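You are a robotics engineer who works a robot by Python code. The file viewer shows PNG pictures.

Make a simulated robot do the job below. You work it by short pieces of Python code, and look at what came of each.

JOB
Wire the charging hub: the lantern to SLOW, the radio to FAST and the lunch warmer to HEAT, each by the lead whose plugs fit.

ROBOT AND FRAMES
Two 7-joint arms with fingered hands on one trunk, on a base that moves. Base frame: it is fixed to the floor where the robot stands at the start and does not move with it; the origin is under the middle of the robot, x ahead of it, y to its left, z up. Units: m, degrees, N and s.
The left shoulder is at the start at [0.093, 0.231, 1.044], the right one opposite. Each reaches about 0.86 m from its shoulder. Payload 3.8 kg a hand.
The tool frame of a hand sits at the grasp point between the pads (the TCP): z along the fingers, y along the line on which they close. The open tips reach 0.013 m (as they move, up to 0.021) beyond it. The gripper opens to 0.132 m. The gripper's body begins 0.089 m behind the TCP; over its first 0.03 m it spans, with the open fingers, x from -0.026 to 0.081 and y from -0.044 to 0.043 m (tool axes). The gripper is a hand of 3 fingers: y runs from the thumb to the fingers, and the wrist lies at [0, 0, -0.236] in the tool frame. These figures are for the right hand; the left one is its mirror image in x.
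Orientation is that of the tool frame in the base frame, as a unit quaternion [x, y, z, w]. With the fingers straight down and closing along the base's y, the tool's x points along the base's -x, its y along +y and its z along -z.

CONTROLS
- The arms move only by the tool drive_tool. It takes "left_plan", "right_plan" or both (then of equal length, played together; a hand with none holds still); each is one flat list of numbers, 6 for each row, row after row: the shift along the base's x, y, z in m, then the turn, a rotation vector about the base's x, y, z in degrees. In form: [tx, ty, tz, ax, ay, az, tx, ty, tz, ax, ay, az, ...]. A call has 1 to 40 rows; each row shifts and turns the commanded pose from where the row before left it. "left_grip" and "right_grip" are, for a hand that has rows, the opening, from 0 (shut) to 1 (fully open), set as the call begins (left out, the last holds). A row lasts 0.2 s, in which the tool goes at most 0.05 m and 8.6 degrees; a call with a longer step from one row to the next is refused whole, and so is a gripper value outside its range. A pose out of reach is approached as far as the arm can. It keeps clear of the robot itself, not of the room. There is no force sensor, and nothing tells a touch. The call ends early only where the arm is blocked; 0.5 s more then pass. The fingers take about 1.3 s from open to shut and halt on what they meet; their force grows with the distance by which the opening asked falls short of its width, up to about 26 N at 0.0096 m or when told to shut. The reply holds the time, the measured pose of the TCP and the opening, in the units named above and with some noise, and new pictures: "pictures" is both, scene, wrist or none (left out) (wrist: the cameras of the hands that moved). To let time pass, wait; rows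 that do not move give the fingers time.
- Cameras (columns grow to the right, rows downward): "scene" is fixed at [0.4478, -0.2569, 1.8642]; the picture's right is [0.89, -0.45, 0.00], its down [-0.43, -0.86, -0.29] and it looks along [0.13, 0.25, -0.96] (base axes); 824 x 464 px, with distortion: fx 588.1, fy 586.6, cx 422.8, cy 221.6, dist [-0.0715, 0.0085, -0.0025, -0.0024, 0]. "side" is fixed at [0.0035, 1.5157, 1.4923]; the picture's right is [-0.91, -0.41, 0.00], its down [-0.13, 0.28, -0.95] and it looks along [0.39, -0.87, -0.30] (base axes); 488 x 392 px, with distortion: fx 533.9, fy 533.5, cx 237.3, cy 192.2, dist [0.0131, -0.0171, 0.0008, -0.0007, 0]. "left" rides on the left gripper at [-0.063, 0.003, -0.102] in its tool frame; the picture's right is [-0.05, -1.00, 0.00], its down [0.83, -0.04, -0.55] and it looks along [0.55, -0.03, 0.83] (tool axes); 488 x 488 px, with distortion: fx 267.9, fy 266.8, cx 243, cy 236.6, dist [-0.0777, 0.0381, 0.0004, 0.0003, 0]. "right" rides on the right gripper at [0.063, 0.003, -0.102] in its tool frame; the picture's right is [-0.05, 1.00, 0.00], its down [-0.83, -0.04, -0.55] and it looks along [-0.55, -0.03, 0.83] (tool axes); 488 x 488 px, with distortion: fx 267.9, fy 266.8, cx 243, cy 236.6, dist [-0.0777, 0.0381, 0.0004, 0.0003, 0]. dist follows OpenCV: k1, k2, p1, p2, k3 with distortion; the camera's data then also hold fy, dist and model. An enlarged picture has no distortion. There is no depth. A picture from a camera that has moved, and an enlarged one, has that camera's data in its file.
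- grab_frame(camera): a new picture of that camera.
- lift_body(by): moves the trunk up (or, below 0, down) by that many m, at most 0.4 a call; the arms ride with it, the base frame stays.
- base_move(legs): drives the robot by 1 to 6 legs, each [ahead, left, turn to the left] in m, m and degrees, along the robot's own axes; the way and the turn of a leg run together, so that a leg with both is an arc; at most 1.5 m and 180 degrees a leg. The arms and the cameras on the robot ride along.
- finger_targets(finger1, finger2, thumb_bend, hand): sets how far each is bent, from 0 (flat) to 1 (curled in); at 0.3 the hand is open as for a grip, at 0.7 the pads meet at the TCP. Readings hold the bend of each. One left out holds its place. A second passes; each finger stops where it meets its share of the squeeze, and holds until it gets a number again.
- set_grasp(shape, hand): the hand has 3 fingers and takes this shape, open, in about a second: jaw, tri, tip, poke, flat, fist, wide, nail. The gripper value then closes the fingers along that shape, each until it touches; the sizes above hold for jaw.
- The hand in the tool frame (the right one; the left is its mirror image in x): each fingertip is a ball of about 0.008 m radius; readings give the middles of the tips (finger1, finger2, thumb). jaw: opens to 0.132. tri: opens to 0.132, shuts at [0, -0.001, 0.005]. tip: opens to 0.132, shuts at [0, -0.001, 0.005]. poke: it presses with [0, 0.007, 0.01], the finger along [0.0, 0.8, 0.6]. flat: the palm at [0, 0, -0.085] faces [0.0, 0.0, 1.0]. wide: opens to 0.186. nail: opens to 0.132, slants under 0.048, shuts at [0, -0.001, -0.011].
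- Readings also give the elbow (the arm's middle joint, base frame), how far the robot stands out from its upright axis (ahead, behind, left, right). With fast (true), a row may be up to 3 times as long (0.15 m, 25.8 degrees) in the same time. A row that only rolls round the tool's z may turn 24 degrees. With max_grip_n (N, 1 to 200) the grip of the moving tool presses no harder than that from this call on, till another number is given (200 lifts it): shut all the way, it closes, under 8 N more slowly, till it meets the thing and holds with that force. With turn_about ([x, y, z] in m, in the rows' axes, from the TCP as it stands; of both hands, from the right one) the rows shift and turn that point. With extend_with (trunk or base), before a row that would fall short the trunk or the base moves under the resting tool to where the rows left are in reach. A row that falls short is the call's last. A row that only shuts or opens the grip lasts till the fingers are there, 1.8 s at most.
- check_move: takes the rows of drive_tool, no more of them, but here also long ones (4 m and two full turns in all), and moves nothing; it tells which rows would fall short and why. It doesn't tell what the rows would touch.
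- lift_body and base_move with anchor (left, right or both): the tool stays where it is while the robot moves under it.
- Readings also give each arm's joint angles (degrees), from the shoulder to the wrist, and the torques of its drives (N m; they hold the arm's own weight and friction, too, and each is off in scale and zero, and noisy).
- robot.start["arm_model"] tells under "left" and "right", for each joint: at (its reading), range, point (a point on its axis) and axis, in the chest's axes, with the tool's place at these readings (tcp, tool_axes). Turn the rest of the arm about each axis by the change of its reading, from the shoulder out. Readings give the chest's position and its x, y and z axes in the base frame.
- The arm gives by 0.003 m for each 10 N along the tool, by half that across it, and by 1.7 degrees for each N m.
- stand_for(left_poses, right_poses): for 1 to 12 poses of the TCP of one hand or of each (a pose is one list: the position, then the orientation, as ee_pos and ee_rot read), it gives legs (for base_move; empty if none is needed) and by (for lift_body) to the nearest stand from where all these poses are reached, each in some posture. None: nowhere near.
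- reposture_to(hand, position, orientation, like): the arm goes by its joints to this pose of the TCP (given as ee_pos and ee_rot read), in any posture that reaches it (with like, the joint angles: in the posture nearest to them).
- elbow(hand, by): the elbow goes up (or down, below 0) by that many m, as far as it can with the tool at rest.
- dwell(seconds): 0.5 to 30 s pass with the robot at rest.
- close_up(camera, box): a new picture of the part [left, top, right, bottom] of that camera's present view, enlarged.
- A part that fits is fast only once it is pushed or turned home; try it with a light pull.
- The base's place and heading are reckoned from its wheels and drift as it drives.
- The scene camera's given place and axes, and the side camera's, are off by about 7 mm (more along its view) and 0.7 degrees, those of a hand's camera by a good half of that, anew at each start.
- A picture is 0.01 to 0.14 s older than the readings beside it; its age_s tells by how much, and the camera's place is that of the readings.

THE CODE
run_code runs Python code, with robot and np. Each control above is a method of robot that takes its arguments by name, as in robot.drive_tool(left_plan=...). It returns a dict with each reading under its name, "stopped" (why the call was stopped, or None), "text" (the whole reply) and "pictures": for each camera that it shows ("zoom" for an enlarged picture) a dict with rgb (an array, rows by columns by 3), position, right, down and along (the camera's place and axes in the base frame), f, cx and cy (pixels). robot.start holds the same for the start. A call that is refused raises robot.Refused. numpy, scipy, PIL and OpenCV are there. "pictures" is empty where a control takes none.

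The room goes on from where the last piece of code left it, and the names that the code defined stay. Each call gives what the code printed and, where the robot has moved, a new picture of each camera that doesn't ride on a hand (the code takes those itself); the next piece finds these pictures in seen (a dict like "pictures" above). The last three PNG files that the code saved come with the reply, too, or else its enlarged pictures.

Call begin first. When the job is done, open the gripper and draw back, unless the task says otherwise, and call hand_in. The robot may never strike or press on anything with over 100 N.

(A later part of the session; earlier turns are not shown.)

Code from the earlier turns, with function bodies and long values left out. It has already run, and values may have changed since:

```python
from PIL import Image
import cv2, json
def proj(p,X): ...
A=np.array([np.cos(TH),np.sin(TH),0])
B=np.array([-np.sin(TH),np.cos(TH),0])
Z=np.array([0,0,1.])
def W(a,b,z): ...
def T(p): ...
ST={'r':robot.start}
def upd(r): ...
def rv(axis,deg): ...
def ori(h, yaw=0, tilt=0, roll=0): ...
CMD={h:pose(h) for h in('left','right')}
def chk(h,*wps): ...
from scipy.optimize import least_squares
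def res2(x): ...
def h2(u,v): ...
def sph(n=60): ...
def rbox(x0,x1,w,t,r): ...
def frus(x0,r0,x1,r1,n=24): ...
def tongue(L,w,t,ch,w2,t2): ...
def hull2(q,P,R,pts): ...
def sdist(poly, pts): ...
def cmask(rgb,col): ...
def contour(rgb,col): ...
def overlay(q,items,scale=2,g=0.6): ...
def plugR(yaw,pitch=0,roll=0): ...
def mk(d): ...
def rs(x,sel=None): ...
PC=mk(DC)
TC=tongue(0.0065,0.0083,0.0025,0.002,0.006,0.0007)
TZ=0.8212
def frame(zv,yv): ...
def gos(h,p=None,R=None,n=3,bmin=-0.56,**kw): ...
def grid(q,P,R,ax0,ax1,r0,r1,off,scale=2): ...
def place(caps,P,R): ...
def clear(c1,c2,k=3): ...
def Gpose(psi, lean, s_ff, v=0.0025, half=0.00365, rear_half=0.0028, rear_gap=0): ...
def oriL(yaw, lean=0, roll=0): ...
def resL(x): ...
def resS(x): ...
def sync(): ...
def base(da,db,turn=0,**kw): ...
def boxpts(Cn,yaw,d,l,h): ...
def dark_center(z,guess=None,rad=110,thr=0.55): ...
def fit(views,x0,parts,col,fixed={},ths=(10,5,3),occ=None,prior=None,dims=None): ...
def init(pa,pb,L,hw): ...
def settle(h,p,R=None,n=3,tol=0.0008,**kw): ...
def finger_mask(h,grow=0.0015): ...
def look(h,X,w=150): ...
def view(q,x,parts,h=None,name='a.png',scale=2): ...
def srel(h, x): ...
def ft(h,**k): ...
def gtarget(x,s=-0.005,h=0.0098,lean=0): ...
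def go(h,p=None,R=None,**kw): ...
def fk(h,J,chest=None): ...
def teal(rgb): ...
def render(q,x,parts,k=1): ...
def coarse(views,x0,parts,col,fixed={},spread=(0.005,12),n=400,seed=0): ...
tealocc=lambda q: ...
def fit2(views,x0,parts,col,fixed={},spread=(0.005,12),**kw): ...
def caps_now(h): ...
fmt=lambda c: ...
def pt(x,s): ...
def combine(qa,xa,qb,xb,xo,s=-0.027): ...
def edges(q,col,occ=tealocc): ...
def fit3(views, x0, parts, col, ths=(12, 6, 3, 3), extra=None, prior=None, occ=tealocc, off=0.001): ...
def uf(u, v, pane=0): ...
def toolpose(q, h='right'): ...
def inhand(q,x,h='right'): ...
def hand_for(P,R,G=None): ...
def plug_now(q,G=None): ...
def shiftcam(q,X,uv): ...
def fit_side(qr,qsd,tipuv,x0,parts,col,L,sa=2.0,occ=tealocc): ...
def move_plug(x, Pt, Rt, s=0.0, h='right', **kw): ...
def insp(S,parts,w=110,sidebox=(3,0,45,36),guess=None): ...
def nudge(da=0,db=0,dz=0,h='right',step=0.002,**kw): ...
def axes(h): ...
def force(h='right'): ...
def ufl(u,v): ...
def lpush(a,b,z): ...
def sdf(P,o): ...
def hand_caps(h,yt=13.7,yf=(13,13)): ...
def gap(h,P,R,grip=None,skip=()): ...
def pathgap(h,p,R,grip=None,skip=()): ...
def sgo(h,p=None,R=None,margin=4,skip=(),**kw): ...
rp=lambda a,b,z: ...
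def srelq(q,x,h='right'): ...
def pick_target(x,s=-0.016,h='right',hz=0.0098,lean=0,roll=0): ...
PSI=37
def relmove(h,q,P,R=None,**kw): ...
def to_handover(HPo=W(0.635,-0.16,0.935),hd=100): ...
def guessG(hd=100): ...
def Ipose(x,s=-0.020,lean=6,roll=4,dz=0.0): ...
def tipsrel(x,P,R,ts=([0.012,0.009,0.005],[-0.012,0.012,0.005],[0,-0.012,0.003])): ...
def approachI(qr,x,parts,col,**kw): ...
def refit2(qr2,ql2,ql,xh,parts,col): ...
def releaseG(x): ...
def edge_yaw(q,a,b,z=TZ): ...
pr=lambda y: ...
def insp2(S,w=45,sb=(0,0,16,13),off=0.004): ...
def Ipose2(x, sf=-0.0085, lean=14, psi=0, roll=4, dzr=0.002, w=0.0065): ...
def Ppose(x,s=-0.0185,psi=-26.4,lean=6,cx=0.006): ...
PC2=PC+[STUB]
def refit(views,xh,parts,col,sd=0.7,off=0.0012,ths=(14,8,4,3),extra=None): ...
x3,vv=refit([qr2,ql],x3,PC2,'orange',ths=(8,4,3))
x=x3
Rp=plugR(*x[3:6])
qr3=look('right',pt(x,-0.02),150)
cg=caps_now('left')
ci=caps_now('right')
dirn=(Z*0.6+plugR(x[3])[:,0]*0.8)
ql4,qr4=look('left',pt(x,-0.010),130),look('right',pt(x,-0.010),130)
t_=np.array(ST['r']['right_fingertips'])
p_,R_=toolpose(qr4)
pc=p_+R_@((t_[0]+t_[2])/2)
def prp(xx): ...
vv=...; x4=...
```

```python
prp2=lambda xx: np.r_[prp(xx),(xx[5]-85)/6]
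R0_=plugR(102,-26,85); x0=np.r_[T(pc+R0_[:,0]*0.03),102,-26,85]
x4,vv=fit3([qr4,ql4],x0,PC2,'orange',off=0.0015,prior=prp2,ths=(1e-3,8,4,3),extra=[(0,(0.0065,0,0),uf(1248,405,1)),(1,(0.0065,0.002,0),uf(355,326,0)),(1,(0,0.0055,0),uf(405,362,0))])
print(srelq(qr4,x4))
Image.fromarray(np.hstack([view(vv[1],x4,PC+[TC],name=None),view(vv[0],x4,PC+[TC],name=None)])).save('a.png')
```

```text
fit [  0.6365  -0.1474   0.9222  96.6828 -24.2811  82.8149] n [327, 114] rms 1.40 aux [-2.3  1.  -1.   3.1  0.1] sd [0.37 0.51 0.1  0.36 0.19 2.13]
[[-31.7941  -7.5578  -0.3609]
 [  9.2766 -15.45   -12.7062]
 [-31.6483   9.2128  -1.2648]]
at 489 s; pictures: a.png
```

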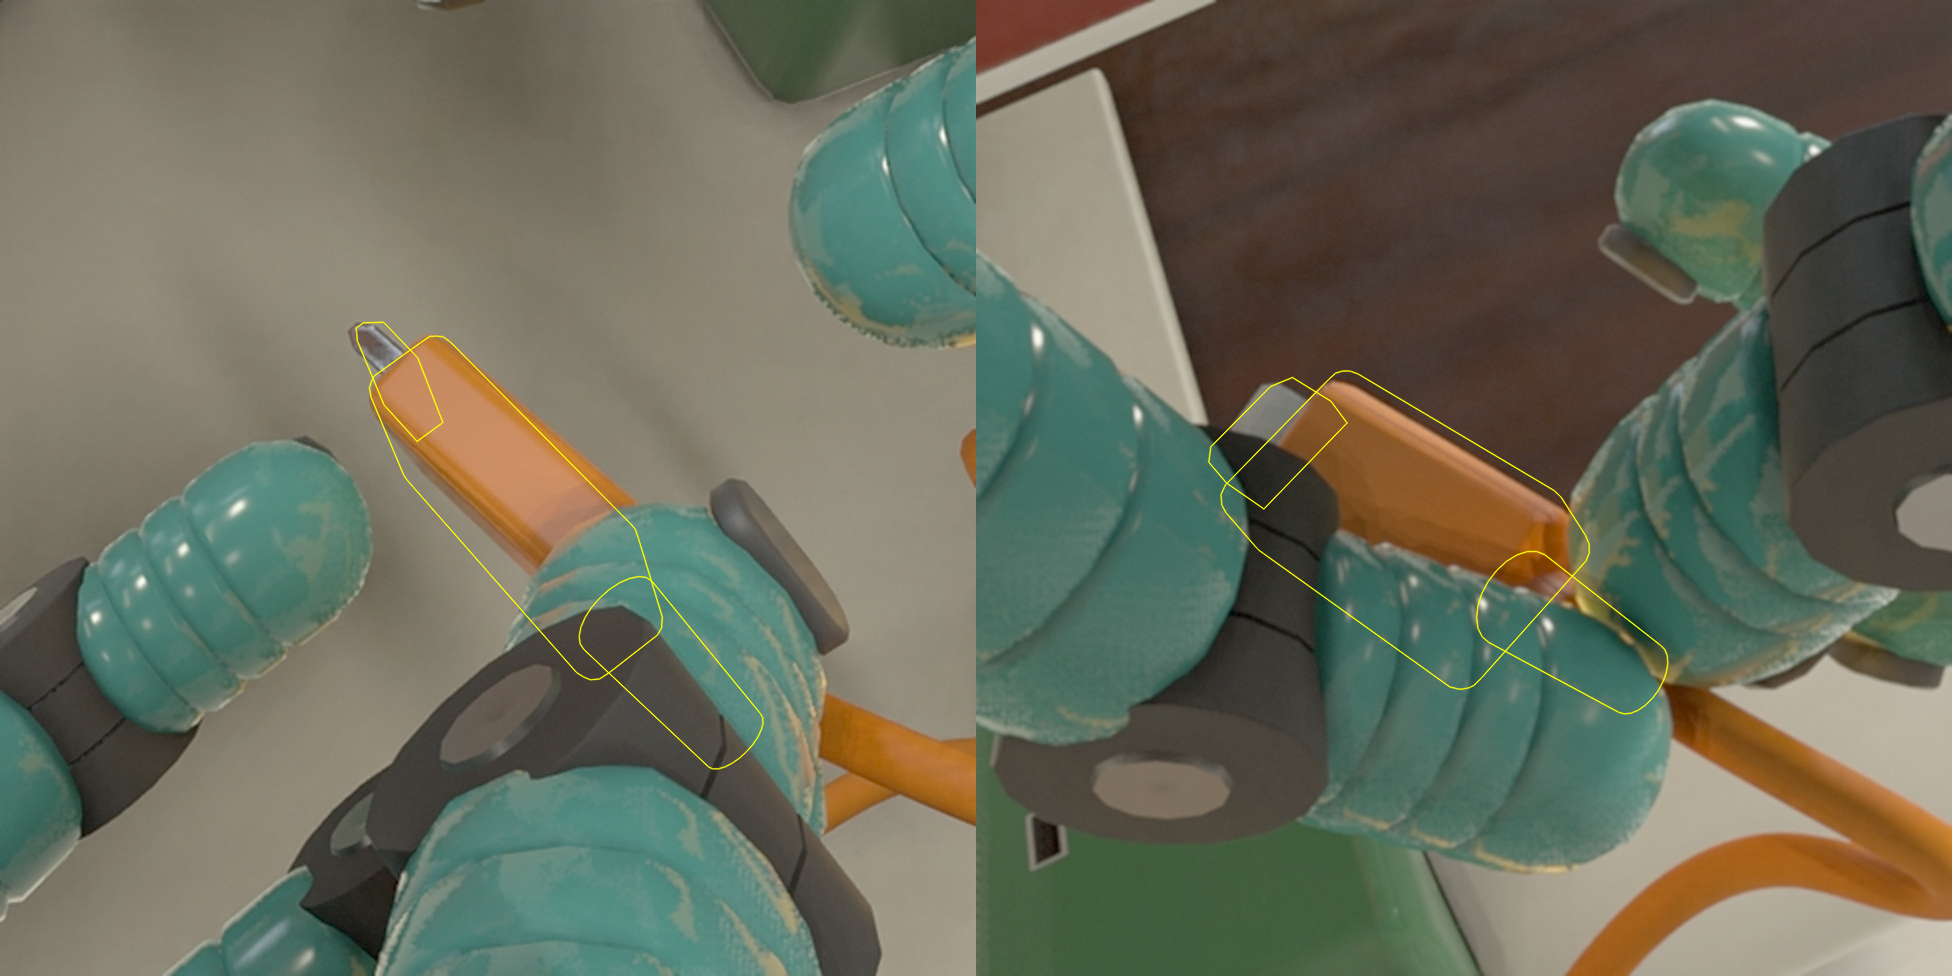

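```python
def fitpts(views,x0,pts,off=0.0012,prior=None):
    # pts: (view, local mm [s may be None -> free], uv)
    n=len(views); nf=sum(l[0] is None for i,l,uv in pts)
    y=np.r_[np.array(x0[:3])*1000,x0[3:6],np.zeros(3*(n-1)),np.full(nf,-20.)]
    qs_=lambda y:[views[0]]+[dict(q,position=q['position']+y[6+3*i:9+3*i]/1000) for i,q in enumerate(views[1:])]
    def f(y):
        P,R=W(*(y[:3]/1000)),plugR(*y[3:6]); o=[]; k=len(y)-nf; qq=qs_(y)
        for i,l,uv in pts:
            if l[0] is None: l=(y[k],l[1],l[2]); k+=1
            o+=list((proj(qq[i],P+R@np.array(l)/1000)-uv)/2)
        o+=list(y[6:6+3*(n-1)]/(off*1000))
        if prior is not None: o+=list(prior(np.r_[y[:3]/1000,y[3:6]]))
        return np.array(o)
    s_=least_squares(f,y); y=s_.x; x=np.r_[y[:3]/1000,y[3:6]]
    print('fitpts',x,'res',s_.fun.round(1),'aux',y[6:].round(1),'sd',np.sqrt(np.diag(np.linalg.pinv(s_.jac.T@s_.jac)))[:6].round(1)); return x,qs_(y)
x5,vv=fitpts([qr4,ql4],x4,[(1,(6.5,2.5,0),uf(355,326)),(1,(-0.5,6.3,0),uf(407,362)),(1,(None,6.5,0),uf(585,530)),(1,(None,0,0),uf(828,722)),(0,(None,0,0),uf(1680,707,1)),(0,(-0.7,5.8,-3.0),uf(1333,388,1)),(0,(-22.3,5.5,-3.3),uf(1530,522,1)),(0,(6.3,3,0),uf(1270,385,1))])
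print(srelq(qr4,x5))
Image.fromarray(np.hstack([view(vv[1],x5,PC+[TC],name=None),view(vv[0],x5,PC+[TC],name=None)])).save('a.png')
```

```text
fitpts [  0.639   -0.145    0.9225 101.466  -25.2913  60.6157] res [-2.5  0.1  2.9  0.4 -0.2  0.3  0.3 -0.3  0.5 -0.7  2.1  1.4 -2.1 -0.5 -0.5 -0.7 -2.   2.   0.2] aux [ -2.4   2.4   0.2 -20.8 -37.6 -35.6] sd [0.7 1.  0.2 0.5 0.4 2.5]
[[-33.12    -5.4477  -8.8435]
 [  8.8529  -8.5456 -20.2531]
 [-33.0616  10.2167  -2.7843]]
at 489 s; pictures: a.png
```

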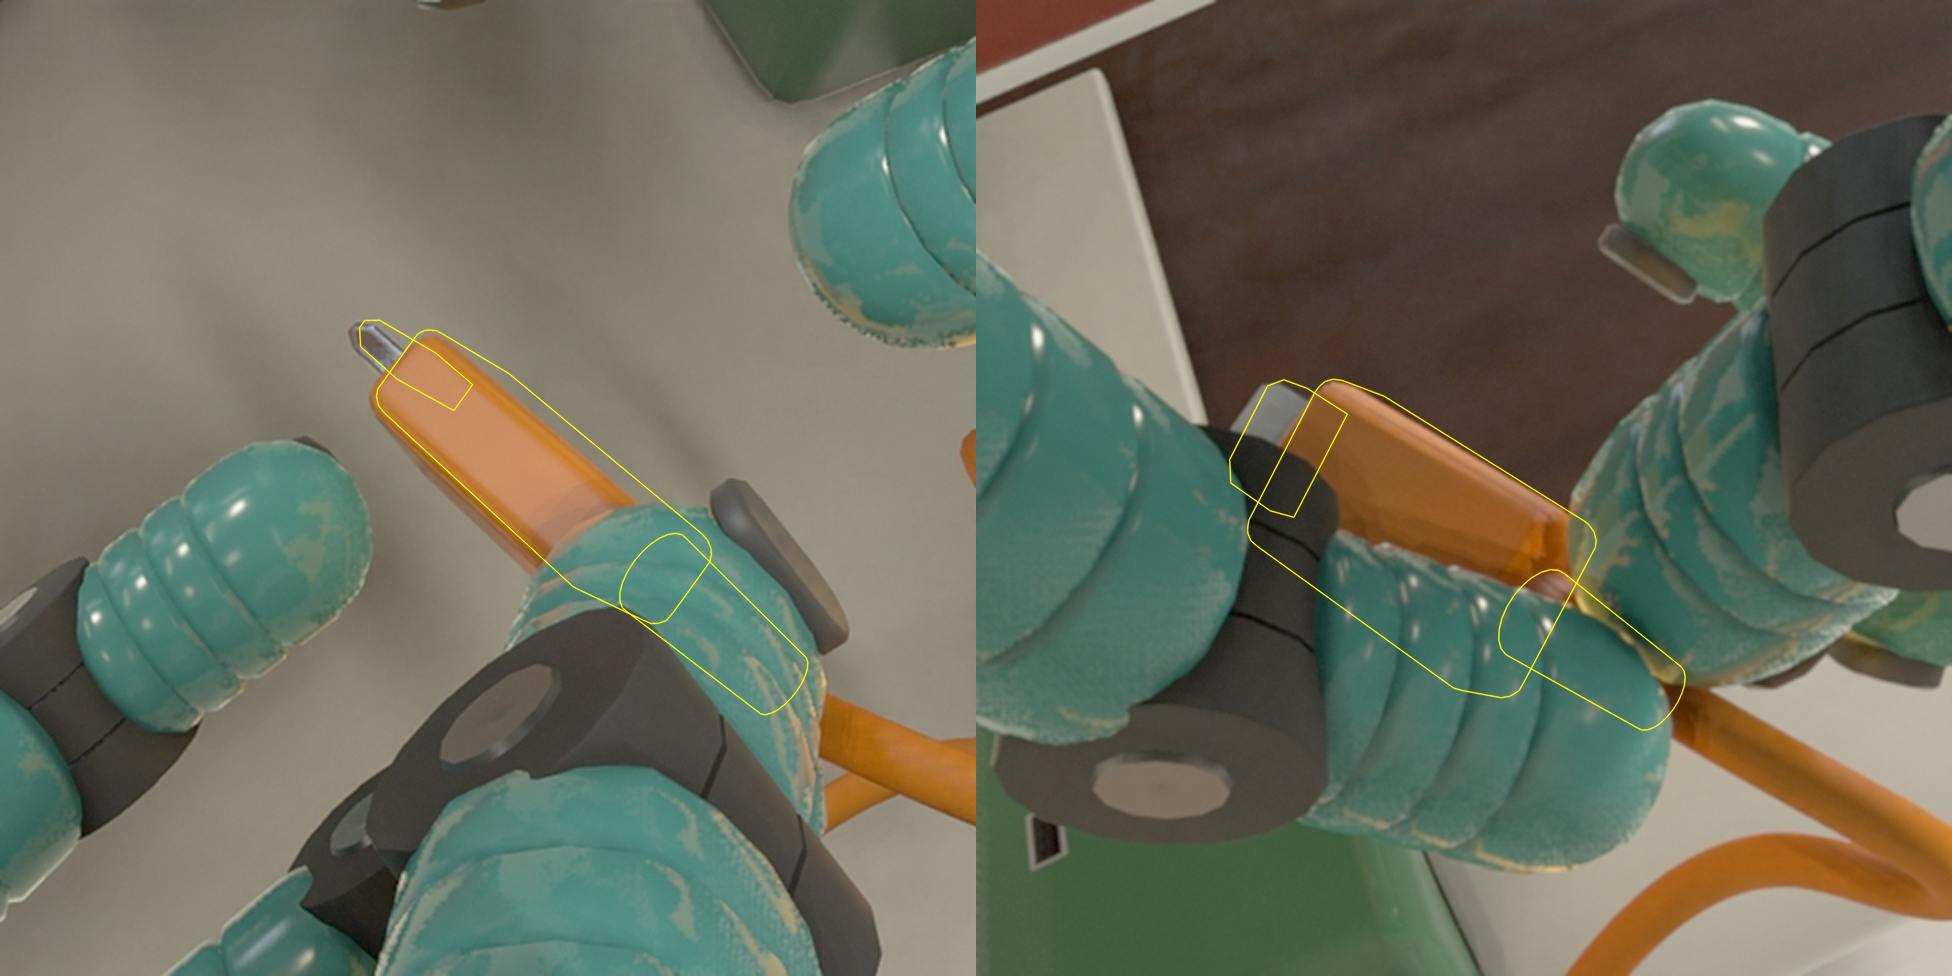

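```python
x5,vv=fitpts([qr4,ql4],x5,[(1,(6.5,2.5,0),uf(355,326)),(1,(-0.5,6.3,0),uf(407,362)),(1,(None,6.5,0),uf(585,530)),(1,(None,0,0),uf(828,722)),(0,(None,0,0),uf(1680,707,1)),(0,(-0.7,5.8,-3.0),uf(1333,388,1)),(0,(-22.3,5.5,-3.3),uf(1530,522,1)),(0,(6.3,3,0),uf(1270,385,1))],prior=lambda xx:[(xx[5]-77)/0.5])
GT=inhand(qr4,x5)
P_,R_=hand_for(W(0.636,-0.152,0.93),plugR(100,3,88),GT)
c_=chk('right',(P_,R_)); print(gap('right',P_,R_)[:2], fmt(clear(caps_now('left'),place(hand_caps('right',6,(8,45)),P_,R_))))
assert 'every row' in c_['text']
sgo('right',P_,R_,step=0.005,dstep=3); upd(robot.dwell(seconds=0.5))
qr4=look('right',W(0.636,-0.16,0.93),130); x5=plug_now(qr4,GT); ql4=look('left',pt(x5,-0.01),130)
Image.fromarray(np.hstack([view(ql4,x5,PC+[TC],name=None),view(qr4,x5,PC+[TC],name=None)])).save('a.png')
```

```text
fitpts [  0.639   -0.1442   0.9216 102.6128 -25.8845  76.4886] res [-1.  -1.8  2.1  1.5 -2.3  2.8  1.6 -1.9  1.2 -1.9  0.8  2.  -3.7  0.7  1.6 -1.3 -1.5  2.9  0.7 -1. ] aux [ -1.9   3.5   0.8 -21.  -37.9 -36.4] sd [0.7 0.9 0.2 0.5 0.4 0.5]
every row is in reach
right fingertips at the last pose, as now bent (base frame): [[0.66, -0.018, 0.921], [0.634, 0.017, 0.917], [0.663, -0.017, 0.937]]
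[(74.6, 'table', 'cam'), (89.4, 'radio', 'f21')] [(22.7, 'f10', 'th0'), (34.3, 'th0', 'f21'), (34.7, 'th0', 'f20')]
right T [ 0.6322 -0.1876  0.9362] err mm [-1.1 -2.2  0.6] rot err [-0.3  0.1 -0. ] open 0.0011 J [53.4, 54.1, -36.6, 133.5, 13.2, -49.8, -78.7] elbow [ 0.249 -0.502  0.92 ] stopped None
at 492 s; pictures: scene, side, a.png
```

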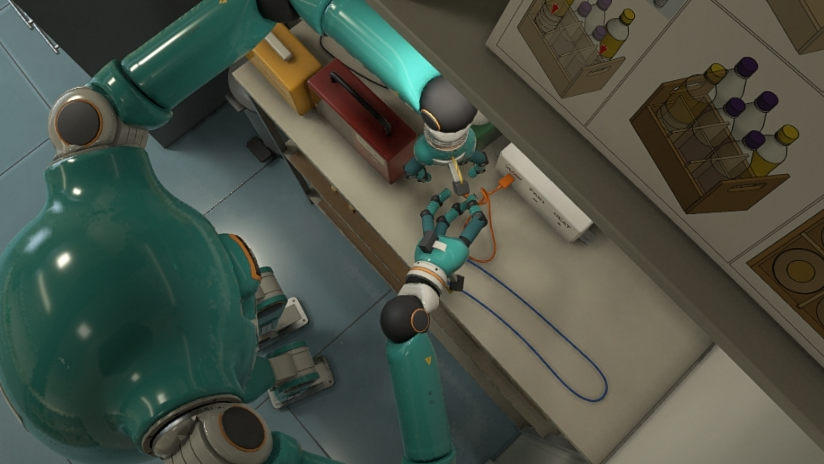

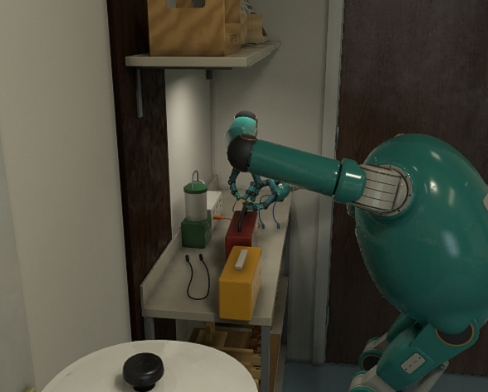

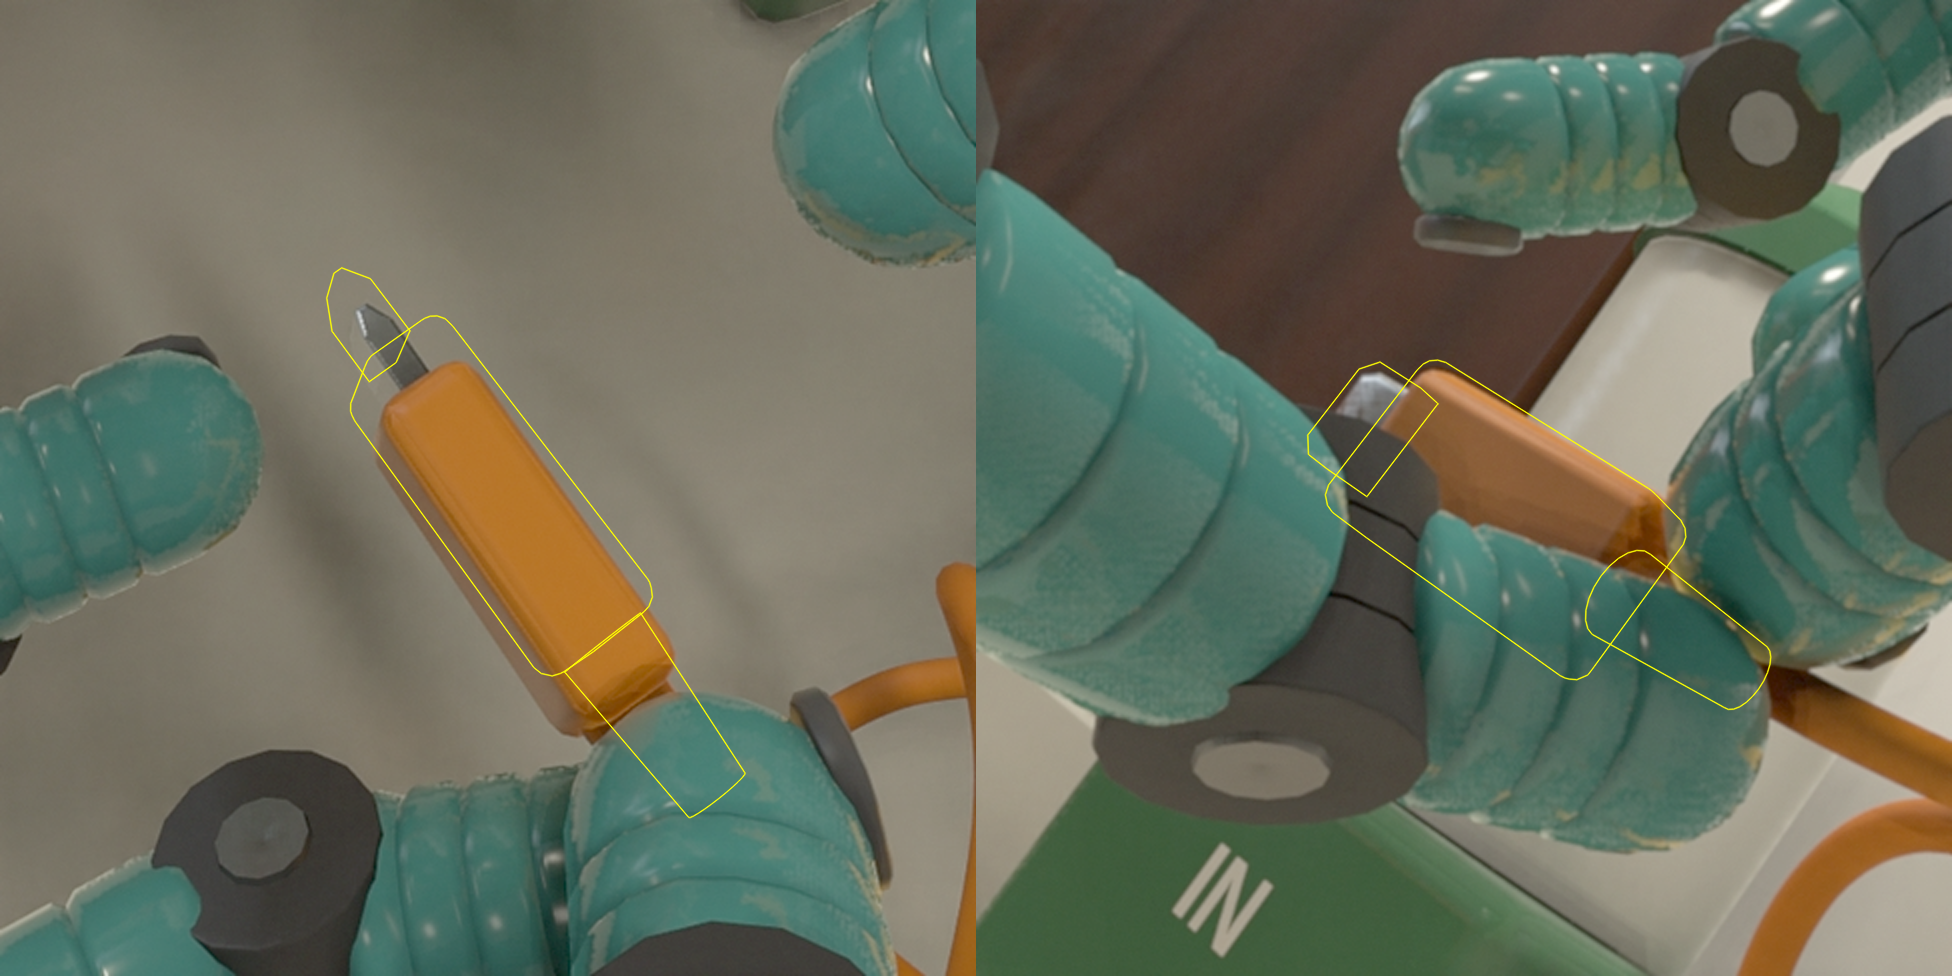

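```python
x6=x5.copy(); x6[:3]=T(pt(x5,-0.003))
x6,vv=fit3([ql4,qr4],x6,PC,'orange',off=0.002,ths=(14,8,4,3))
def lpose(x,s=-0.0045,up=0.003,lean=0):
    Rp=plugR(*x[3:6]); Rg=rv(plugR(x[3])[:,1],-lean)@oriL(x[3]-PSI)
    return pt(x,s)+Rp[:,1]*up-Rg@np.array([0.006,-0.0003,0.0045]),Rg
Pg,Rg=lpose(x6); ci=caps_now('right')
for d in (0.016,0): print(fmt(clear(place(hand_caps('left',24,(49,22)),Pg+Z*d,Rg),ci)))
print(fmt(clear(place(hand_caps('left',9,(49,9)),Pg,Rg),ci)))
relmove('left',ql4,Pg+Z*0.016,Rg,step=0.008); upd(robot.dwell(seconds=0.5))
ql5=look('left',pt(x6,-0.01),130)
x7,vv=refit([ql5,qr4],x6,PC,'orange',sd=2,off=0.002)
Image.fromarray(np.hstack([view(vv[0],x7,PC+[TC],name=None),view(vv[1],x7,PC+[TC],name=None)])).save('a.png')
```

```text
fit [ 0.6343 -0.157   0.9332 97.2752  0.1605 76.1029] n [394, 193] rms 0.92 aux [ 1.2  0.1  4.7  0.3 -0.3] sd [0.21 0.11 0.69 0.32 0.48 0.86]
[(13.9, 'f20', 'th0'), (18.3, 'th0', 'f20'), (18.5, 'f10', 'th0')]
[(2.9, 'th0', 'f20'), (8.6, 'th0', 'f21'), (10.3, 'f20', 'th0')]
[(6.8, 'th0', 'f20'), (9.9, 'f20', 'th0'), (10.3, 'th0', 'th0')]
left T [ 0.6307 -0.167   0.9584] err mm [-1.4 -2.9  2.1] rot err [-0.4  0.1  0.3] open 0.061 J [122.3, 33.1, -75.4, 76.2, -79.9, 93.4, -124.1] elbow [0.578 0.13  1.171] stopped None
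fit [ 0.6338 -0.1577  0.933  97.8763  1.1188 74.494 ] n [280, 61] rms 0.87 aux [ 0.4  1.1  0.3  0.  -0.4] sd [0.42 0.84 1.65 0.44 0.69 0.93]
at 494 s; pictures: scene, side, a.png
```

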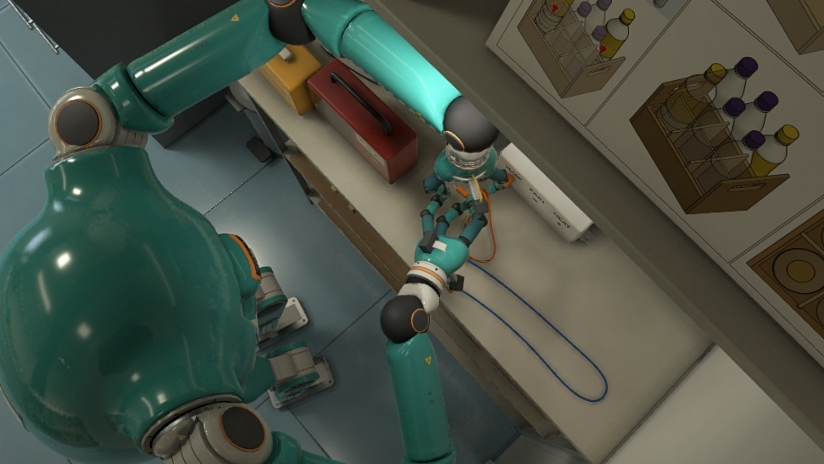

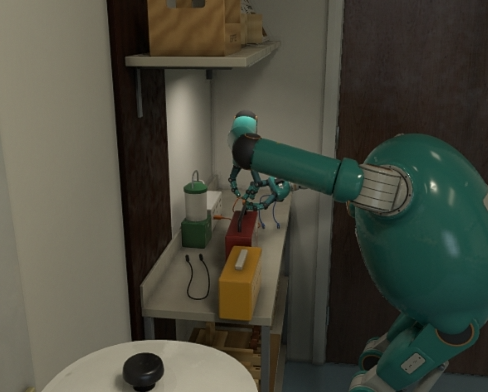

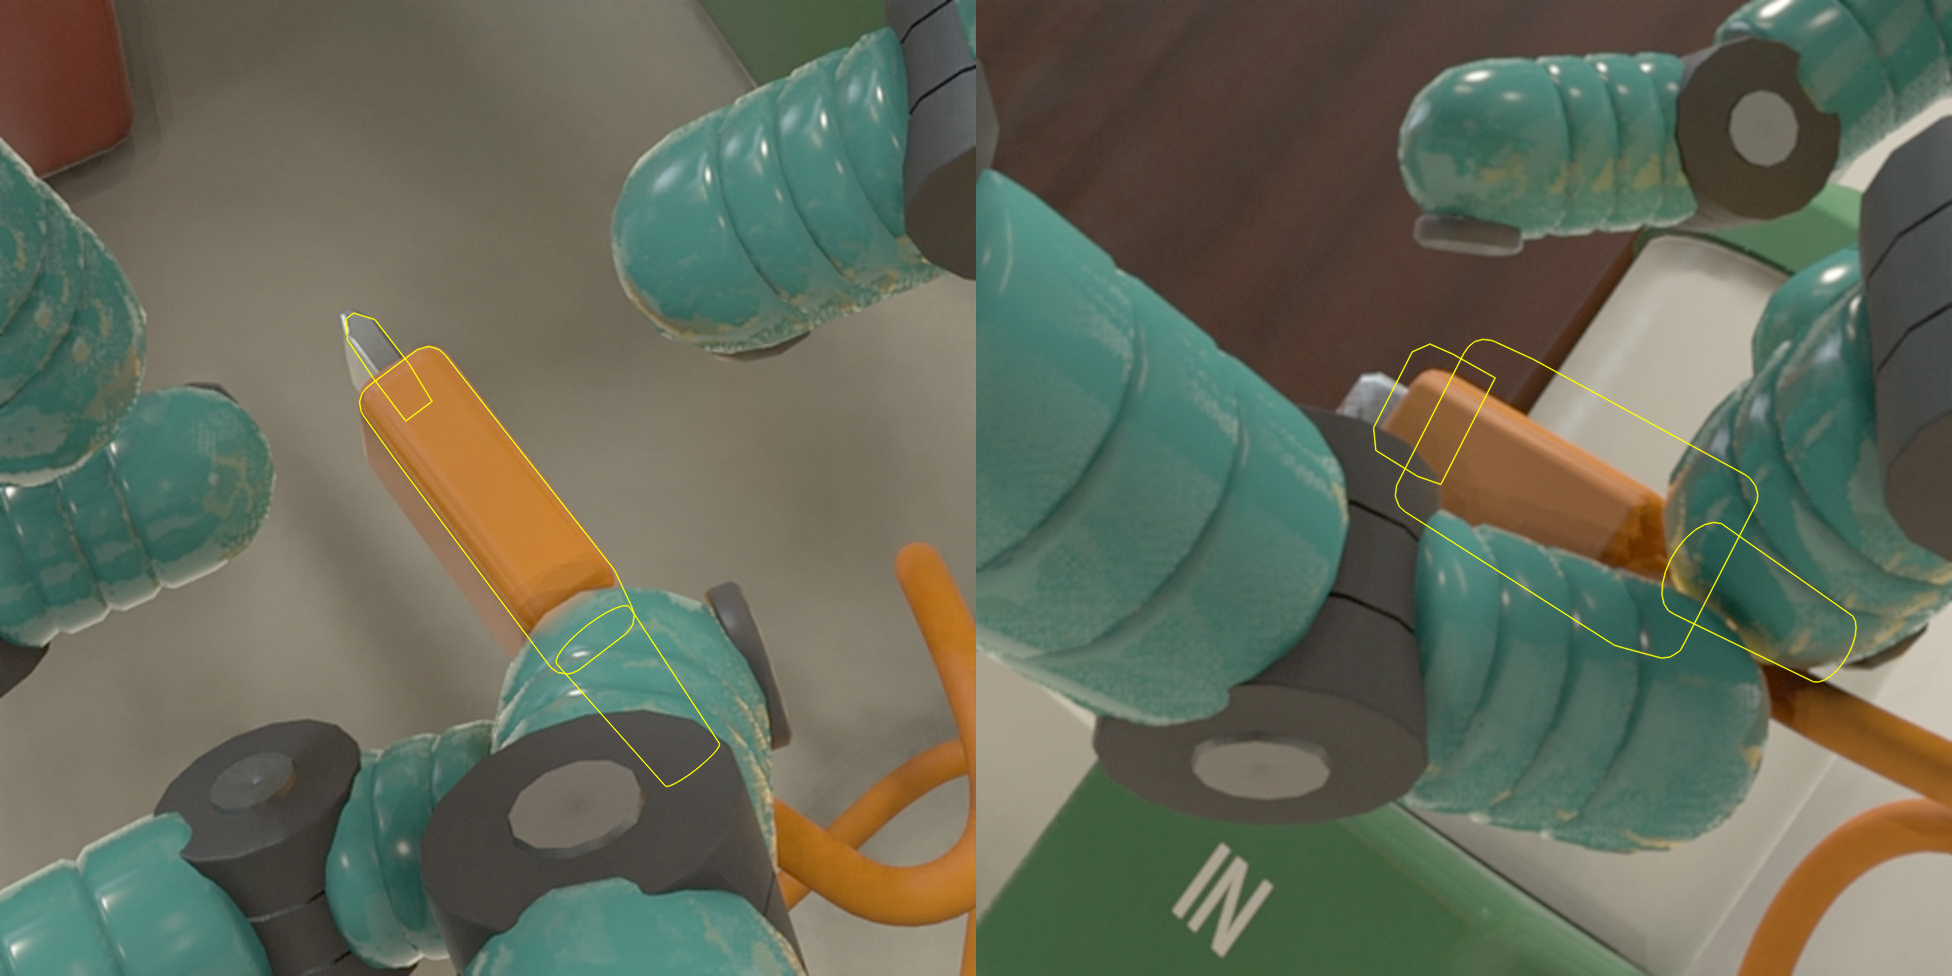

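```python
qr5=look('right',pt(x6,-0.008)+Z*0.006,150)
for nm,(q_,u,v) in dict(side=(ql5,440,540),top=(ql5,480,470),bg=(ql5,400,600),bg2=(ql5,600,400),rface=(qr4,1500-976,480)).items():
    a,b=uf(u,v).astype(int); print(nm,q_['rgb'][b-2:b+3,a-2:a+3].reshape(-1,3).mean(0))
view(qr5,None,None)
```

```text
side [103.4   69.52  45.92]
top [162.88  79.4   21.88]
bg [69.96 64.76 49.76]
bg2 [75.32 69.64 54.04]
rface [93.24 49.88 21.48]
at 494 s; pictures: a.png
```

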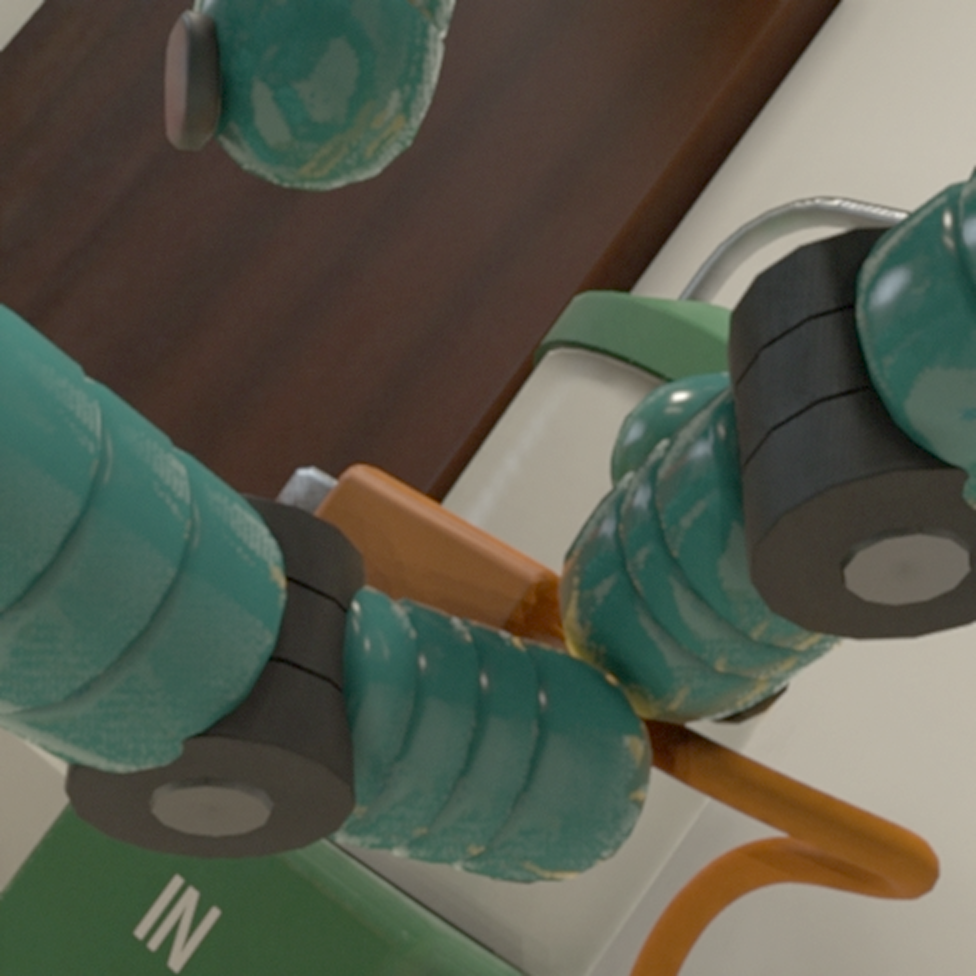

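```python
_cm=cmask
def cmask(rgb,col):
    if col=='orange2':
        im=cv2.GaussianBlur(np.asarray(rgb).astype('float32'),(0,0),0.8); R_,G_,B_=im[...,0],im[...,1],im[...,2]; s_=R_+G_+B_+10
        return ((R_-B_)/s_>0.18)&((R_-G_)/s_>0.09)
    return _cm(rgb,col)
_ed=edges
def edges(q,col,occ=tealocc): return _ed(q,q.get('col',col),occ)
ql4['col']=ql5['col']='orange2'
x7=np.array([0.6345,-0.155,0.9295,97.5,0,88])
x7,vv=fit3([ql5,ql4,qr5],x7,PC,'orange',off=0.0015,ths=(14,8,4,3),extra=[(2,(-0.0007,0.0058,-0.003),uf(357,470)),(2,(-0.0223,0.0055,-0.0033),uf(540,578))])
Image.fromarray(np.hstack([view(vv[0],x7,PC+[TC],name=None),view(vv[2],x7,PC+[TC],name=None)])).save('a.png')
```

```text
fit [ 0.6336 -0.1564  0.9307 97.4886  0.7683 86.9357] n [293, 402, 105] rms 0.82 aux [-0.2  0.4 -1.9  0.2 -1.9  1.8 -1.  -0.2  0.7] sd [0.25 0.47 0.96 0.25 0.45 0.79]
at 494 s; pictures: a.png
```

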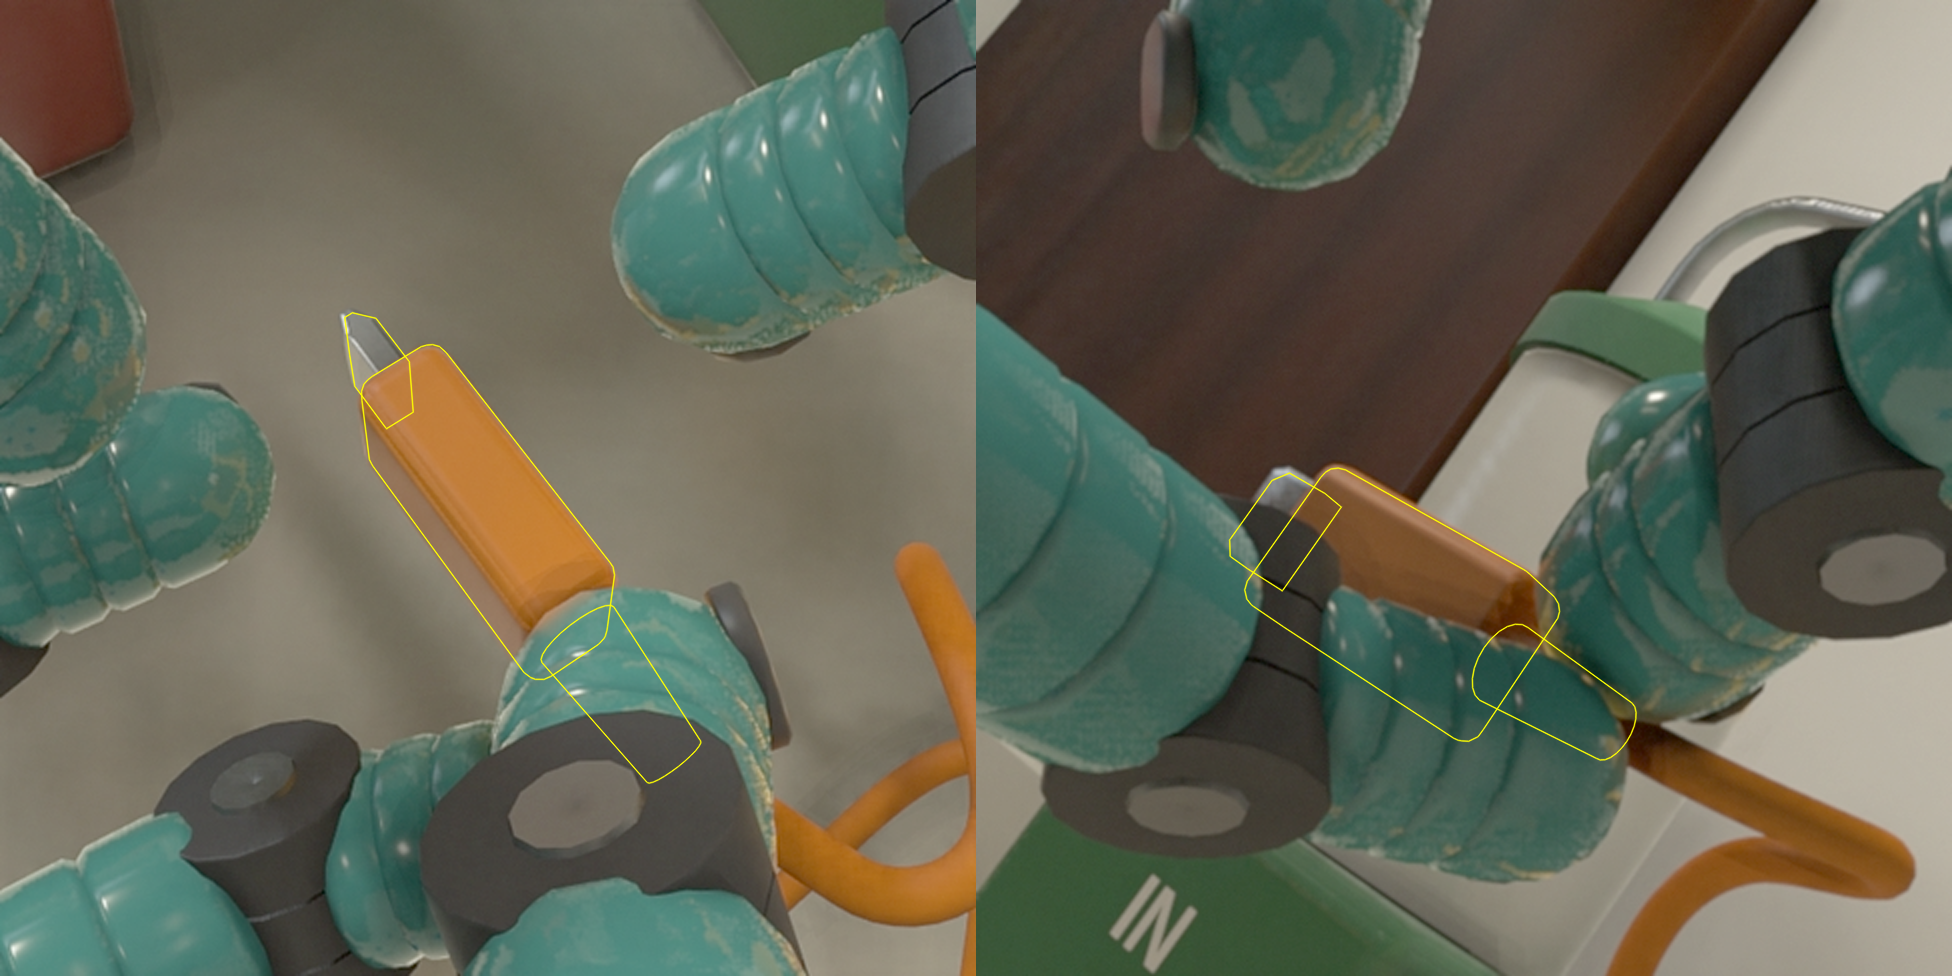

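```python
for ll in (0,-10,-20):
    Pg,Rg=lpose(x7,s=-0.0048,up=0.0025,lean=ll); cl=place(hand_caps('left',8.5,(49,8.5)),Pg,Rg)
    print('left lean',ll,fmt(clear(place(hand_caps('left',24,(49,22)),Pg,Rg),caps_now('right'),1)),gap('left',Pg,Rg,0.3)[:1])
    for psi in (0,5,10):
        Pi,Ri,b=Ipose2(x7,psi=psi); print('  psi',psi,fmt(clear(cl,place(hand_caps('right',13.7,(11,13.7)),Pi,Ri))),fmt(clear(cl,place(hand_caps('right',23,(23,23)),Pi,Ri),1)))
```

```text
left lean 0 [(0.2, 'th0', 'f20')] [(75.3, 'hub', 'f21')]
  psi 0 [(0.6, 'th0', 'f20'), (2.1, 'th0', 'th0'), (2.5, 'f20', 'th0')] [(5.9, 'f20', 'th0')]
  psi 5 [(0.6, 'th0', 'th0'), (1.0, 'th0', 'f20'), (1.4, 'f20', 'th0')] [(4.2, 'th1', 'th0')]
  psi 10 [(-1.2, 'th0', 'th0'), (-0.6, 'th1', 'th1'), (0.5, 'f20', 'th0')] [(0.5, 'th1', 'th1')]
left lean -10 [(-1.2, 'th0', 'f20')] [(77.8, 'hub', 'f21')]
  psi 0 [(0.6, 'th0', 'f20'), (2.2, 'th0', 'th0'), (2.8, 'f20', 'th0')] [(6.2, 'f20', 'th0')]
  psi 5 [(0.7, 'th0', 'th0'), (1.0, 'th0', 'f20'), (1.6, 'f20', 'th0')] [(5.1, 'f20', 'th0')]
  psi 10 [(-0.6, 'th0', 'th0'), (0.5, 'f20', 'th0'), (1.3, 'th0', 'f20')] [(4.0, 'th0', 'th0')]
left lean -20 [(-2.5, 'th0', 'f20')] [(71.8, 'radio', 'thj')]
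  psi 0 [(0.6, 'th0', 'f20'), (2.2, 'th0', 'th0'), (3.1, 'f20', 'th0')] [(6.7, 'f20', 'th0')]
  psi 5 [(0.8, 'th0', 'th0'), (1.0, 'th0', 'f20'), (1.8, 'f20', 'th0')] [(5.4, 'f20', 'th0')]
  psi 10 [(-0.5, 'th0', 'th0'), (0.7, 'f20', 'th0'), (1.3, 'th0', 'f20')] [(4.5, 'f20', 'th0')]
at 494 s; pictures: none, as the robot has not moved
```

```python
ft('right',finger2=0.40)
ft('left',finger1=0.47,finger2=0.615,thumb_bend=0.615)
Pg,Rg=lpose(x7,s=-0.0048,up=0.0025,lean=-10)
print(fmt(clear(place(hand_caps('left',22,(46,22)),Pg,Rg),caps_now('right'),2)))
p_,Rm=toolpose(ql5,'left'); off=CMD['left'][0]-p_; Rc=Rg@Rm.T@CMD['left'][1]; print(off*1000)
go('left',Pg+off+Z*0.014,Rc,step=0.004,dstep=3,quiet=True)
go('left',Pg+off,step=0.004,max_grip_n=10); upd(robot.dwell(seconds=0.5))
ql6=look('left',pt(x7,-0.01),140); ql6['col']='orange2'; qr6=look('right',pt(x7,-0.008)+Z*0.003,150)
x8,vv=refit([ql6,ql4,qr5],x7,PC,'orange',sd=1,off=0.0015); print(srelq(ql6,x8,'left'))
Image.fromarray(np.hstack([view(vv[0],x8,PC+[TC],name=None),view(qr6,None,None,name=None)])).save('a.png')
```

```text
right tips [[0.0121, 0.0026, 0.0022], [-0.0118, 0.0574, 0.0047], [-0.0002, -0.0054, 0.0023]] bend [0.73, 0.4, 0.73] 0.0
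left tips [[-0.0121, 0.0471, 0.0052], [0.0111, 0.0216, 0.005], [0.0006, -0.0231, 0.0035]] bend [0.47, 0.61, 0.61] 0.0566
[(10.0, 'th0', 'f20'), (10.8, 'f10', 'th0')]
[ 0.757   2.7749 -0.857 ]
left T [ 0.6319 -0.1656  0.9381] err mm [-0.8 -2.3  0.5] rot err [0.1 0.4 0.1] open 0.056 J [117.0, 39.5, -73.2, 86.4, -83.4, 83.8, -121.8] elbow [0.587 0.17  1.149] stopped None
fit [ 0.633  -0.1565  0.9312 97.5121  0.7076 86.9886] n [0, 409, 111] rms 1.10 aux [-0.5  0.4 -2.4  0.4 -0.5  2.5  0.   0.2  0.3] sd [1.17 1.16 1.16 0.3  0.51 0.7 ]
[[-47.1739   5.8664  27.9167]
 [-13.7888   0.3383  21.328 ]
 [  4.8549   0.7911 -20.6577]]
at 499 s; pictures: scene, side, a.png
```

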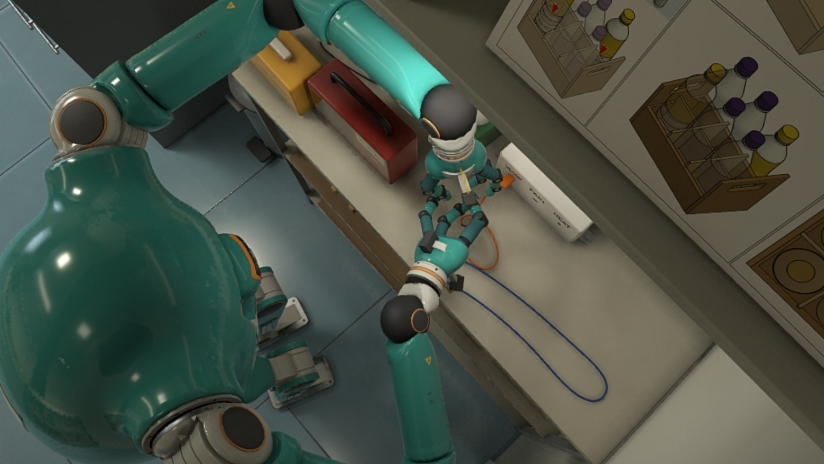

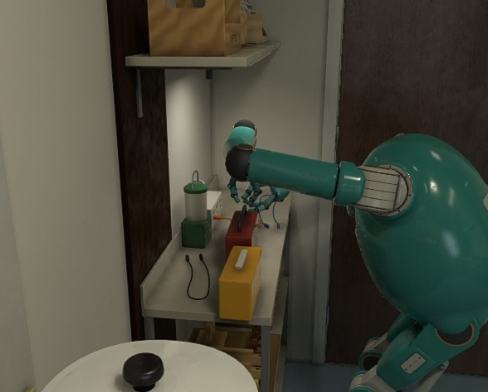

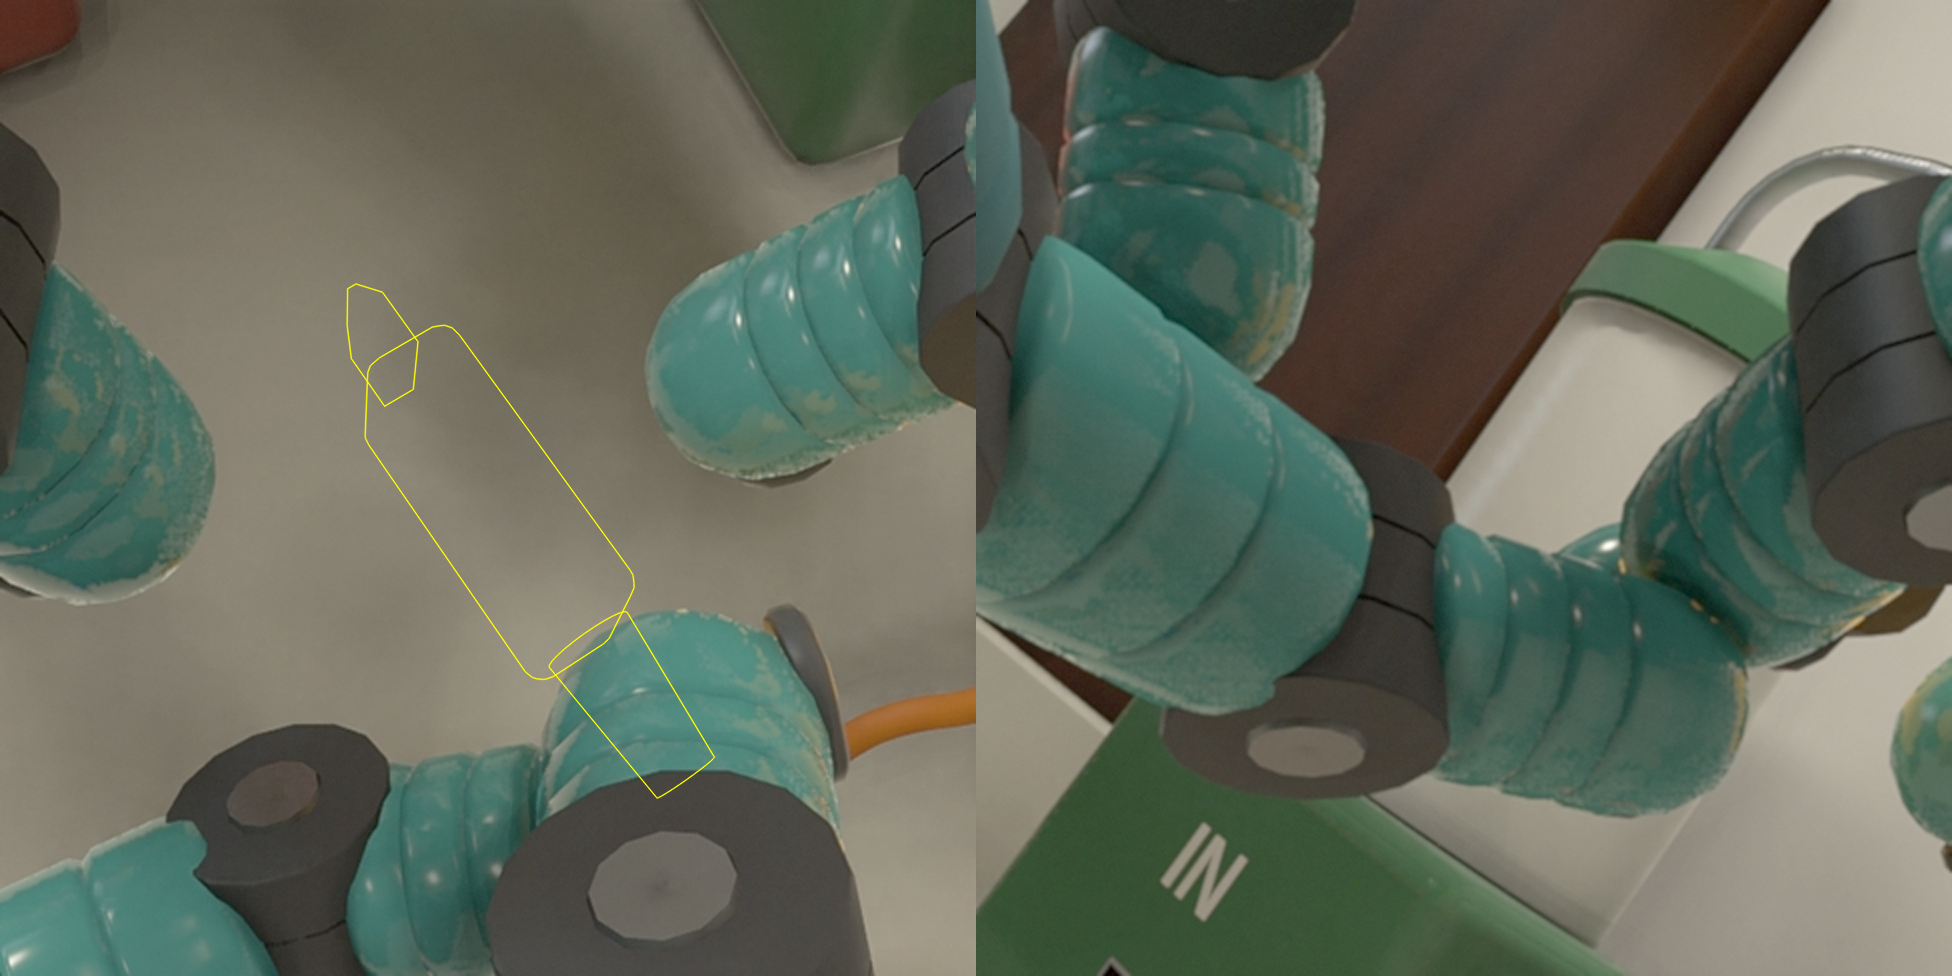

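```python
sgo('left',CMD['left'][0]+W(-0.0,0.03,0.06),oriL(63),step=0.015,quiet=True)
RI=rv(Z,18)@frame(A,-Z)
sgo('right',W(0.585,-0.225,0.94),RI,step=0.015,grip=0.23,quiet=True)
for p,R in [(W(0.588,-0.24,0.945),rv(B,20)@RI),(W(0.578,-0.27,0.95),rv(B,40)@RI),(W(0.575,-0.31,0.96),rv(B,62)@RI),(W(0.56,-0.36,0.96),ori('right',95,0))]:
    sgo('right',p,R,quiet=True)
upd(robot.dwell(seconds=0.5))
qr=look('right',W(0.62,-0.22,TZ),260); ql=look('left',W(0.62,-0.2,TZ),260)
Image.fromarray(np.hstack([view(ql,None,None,name=None),view(qr,None,None,name=None)])).save('a.png')
```

```text
at 508 s; pictures: scene, side, a.png
```

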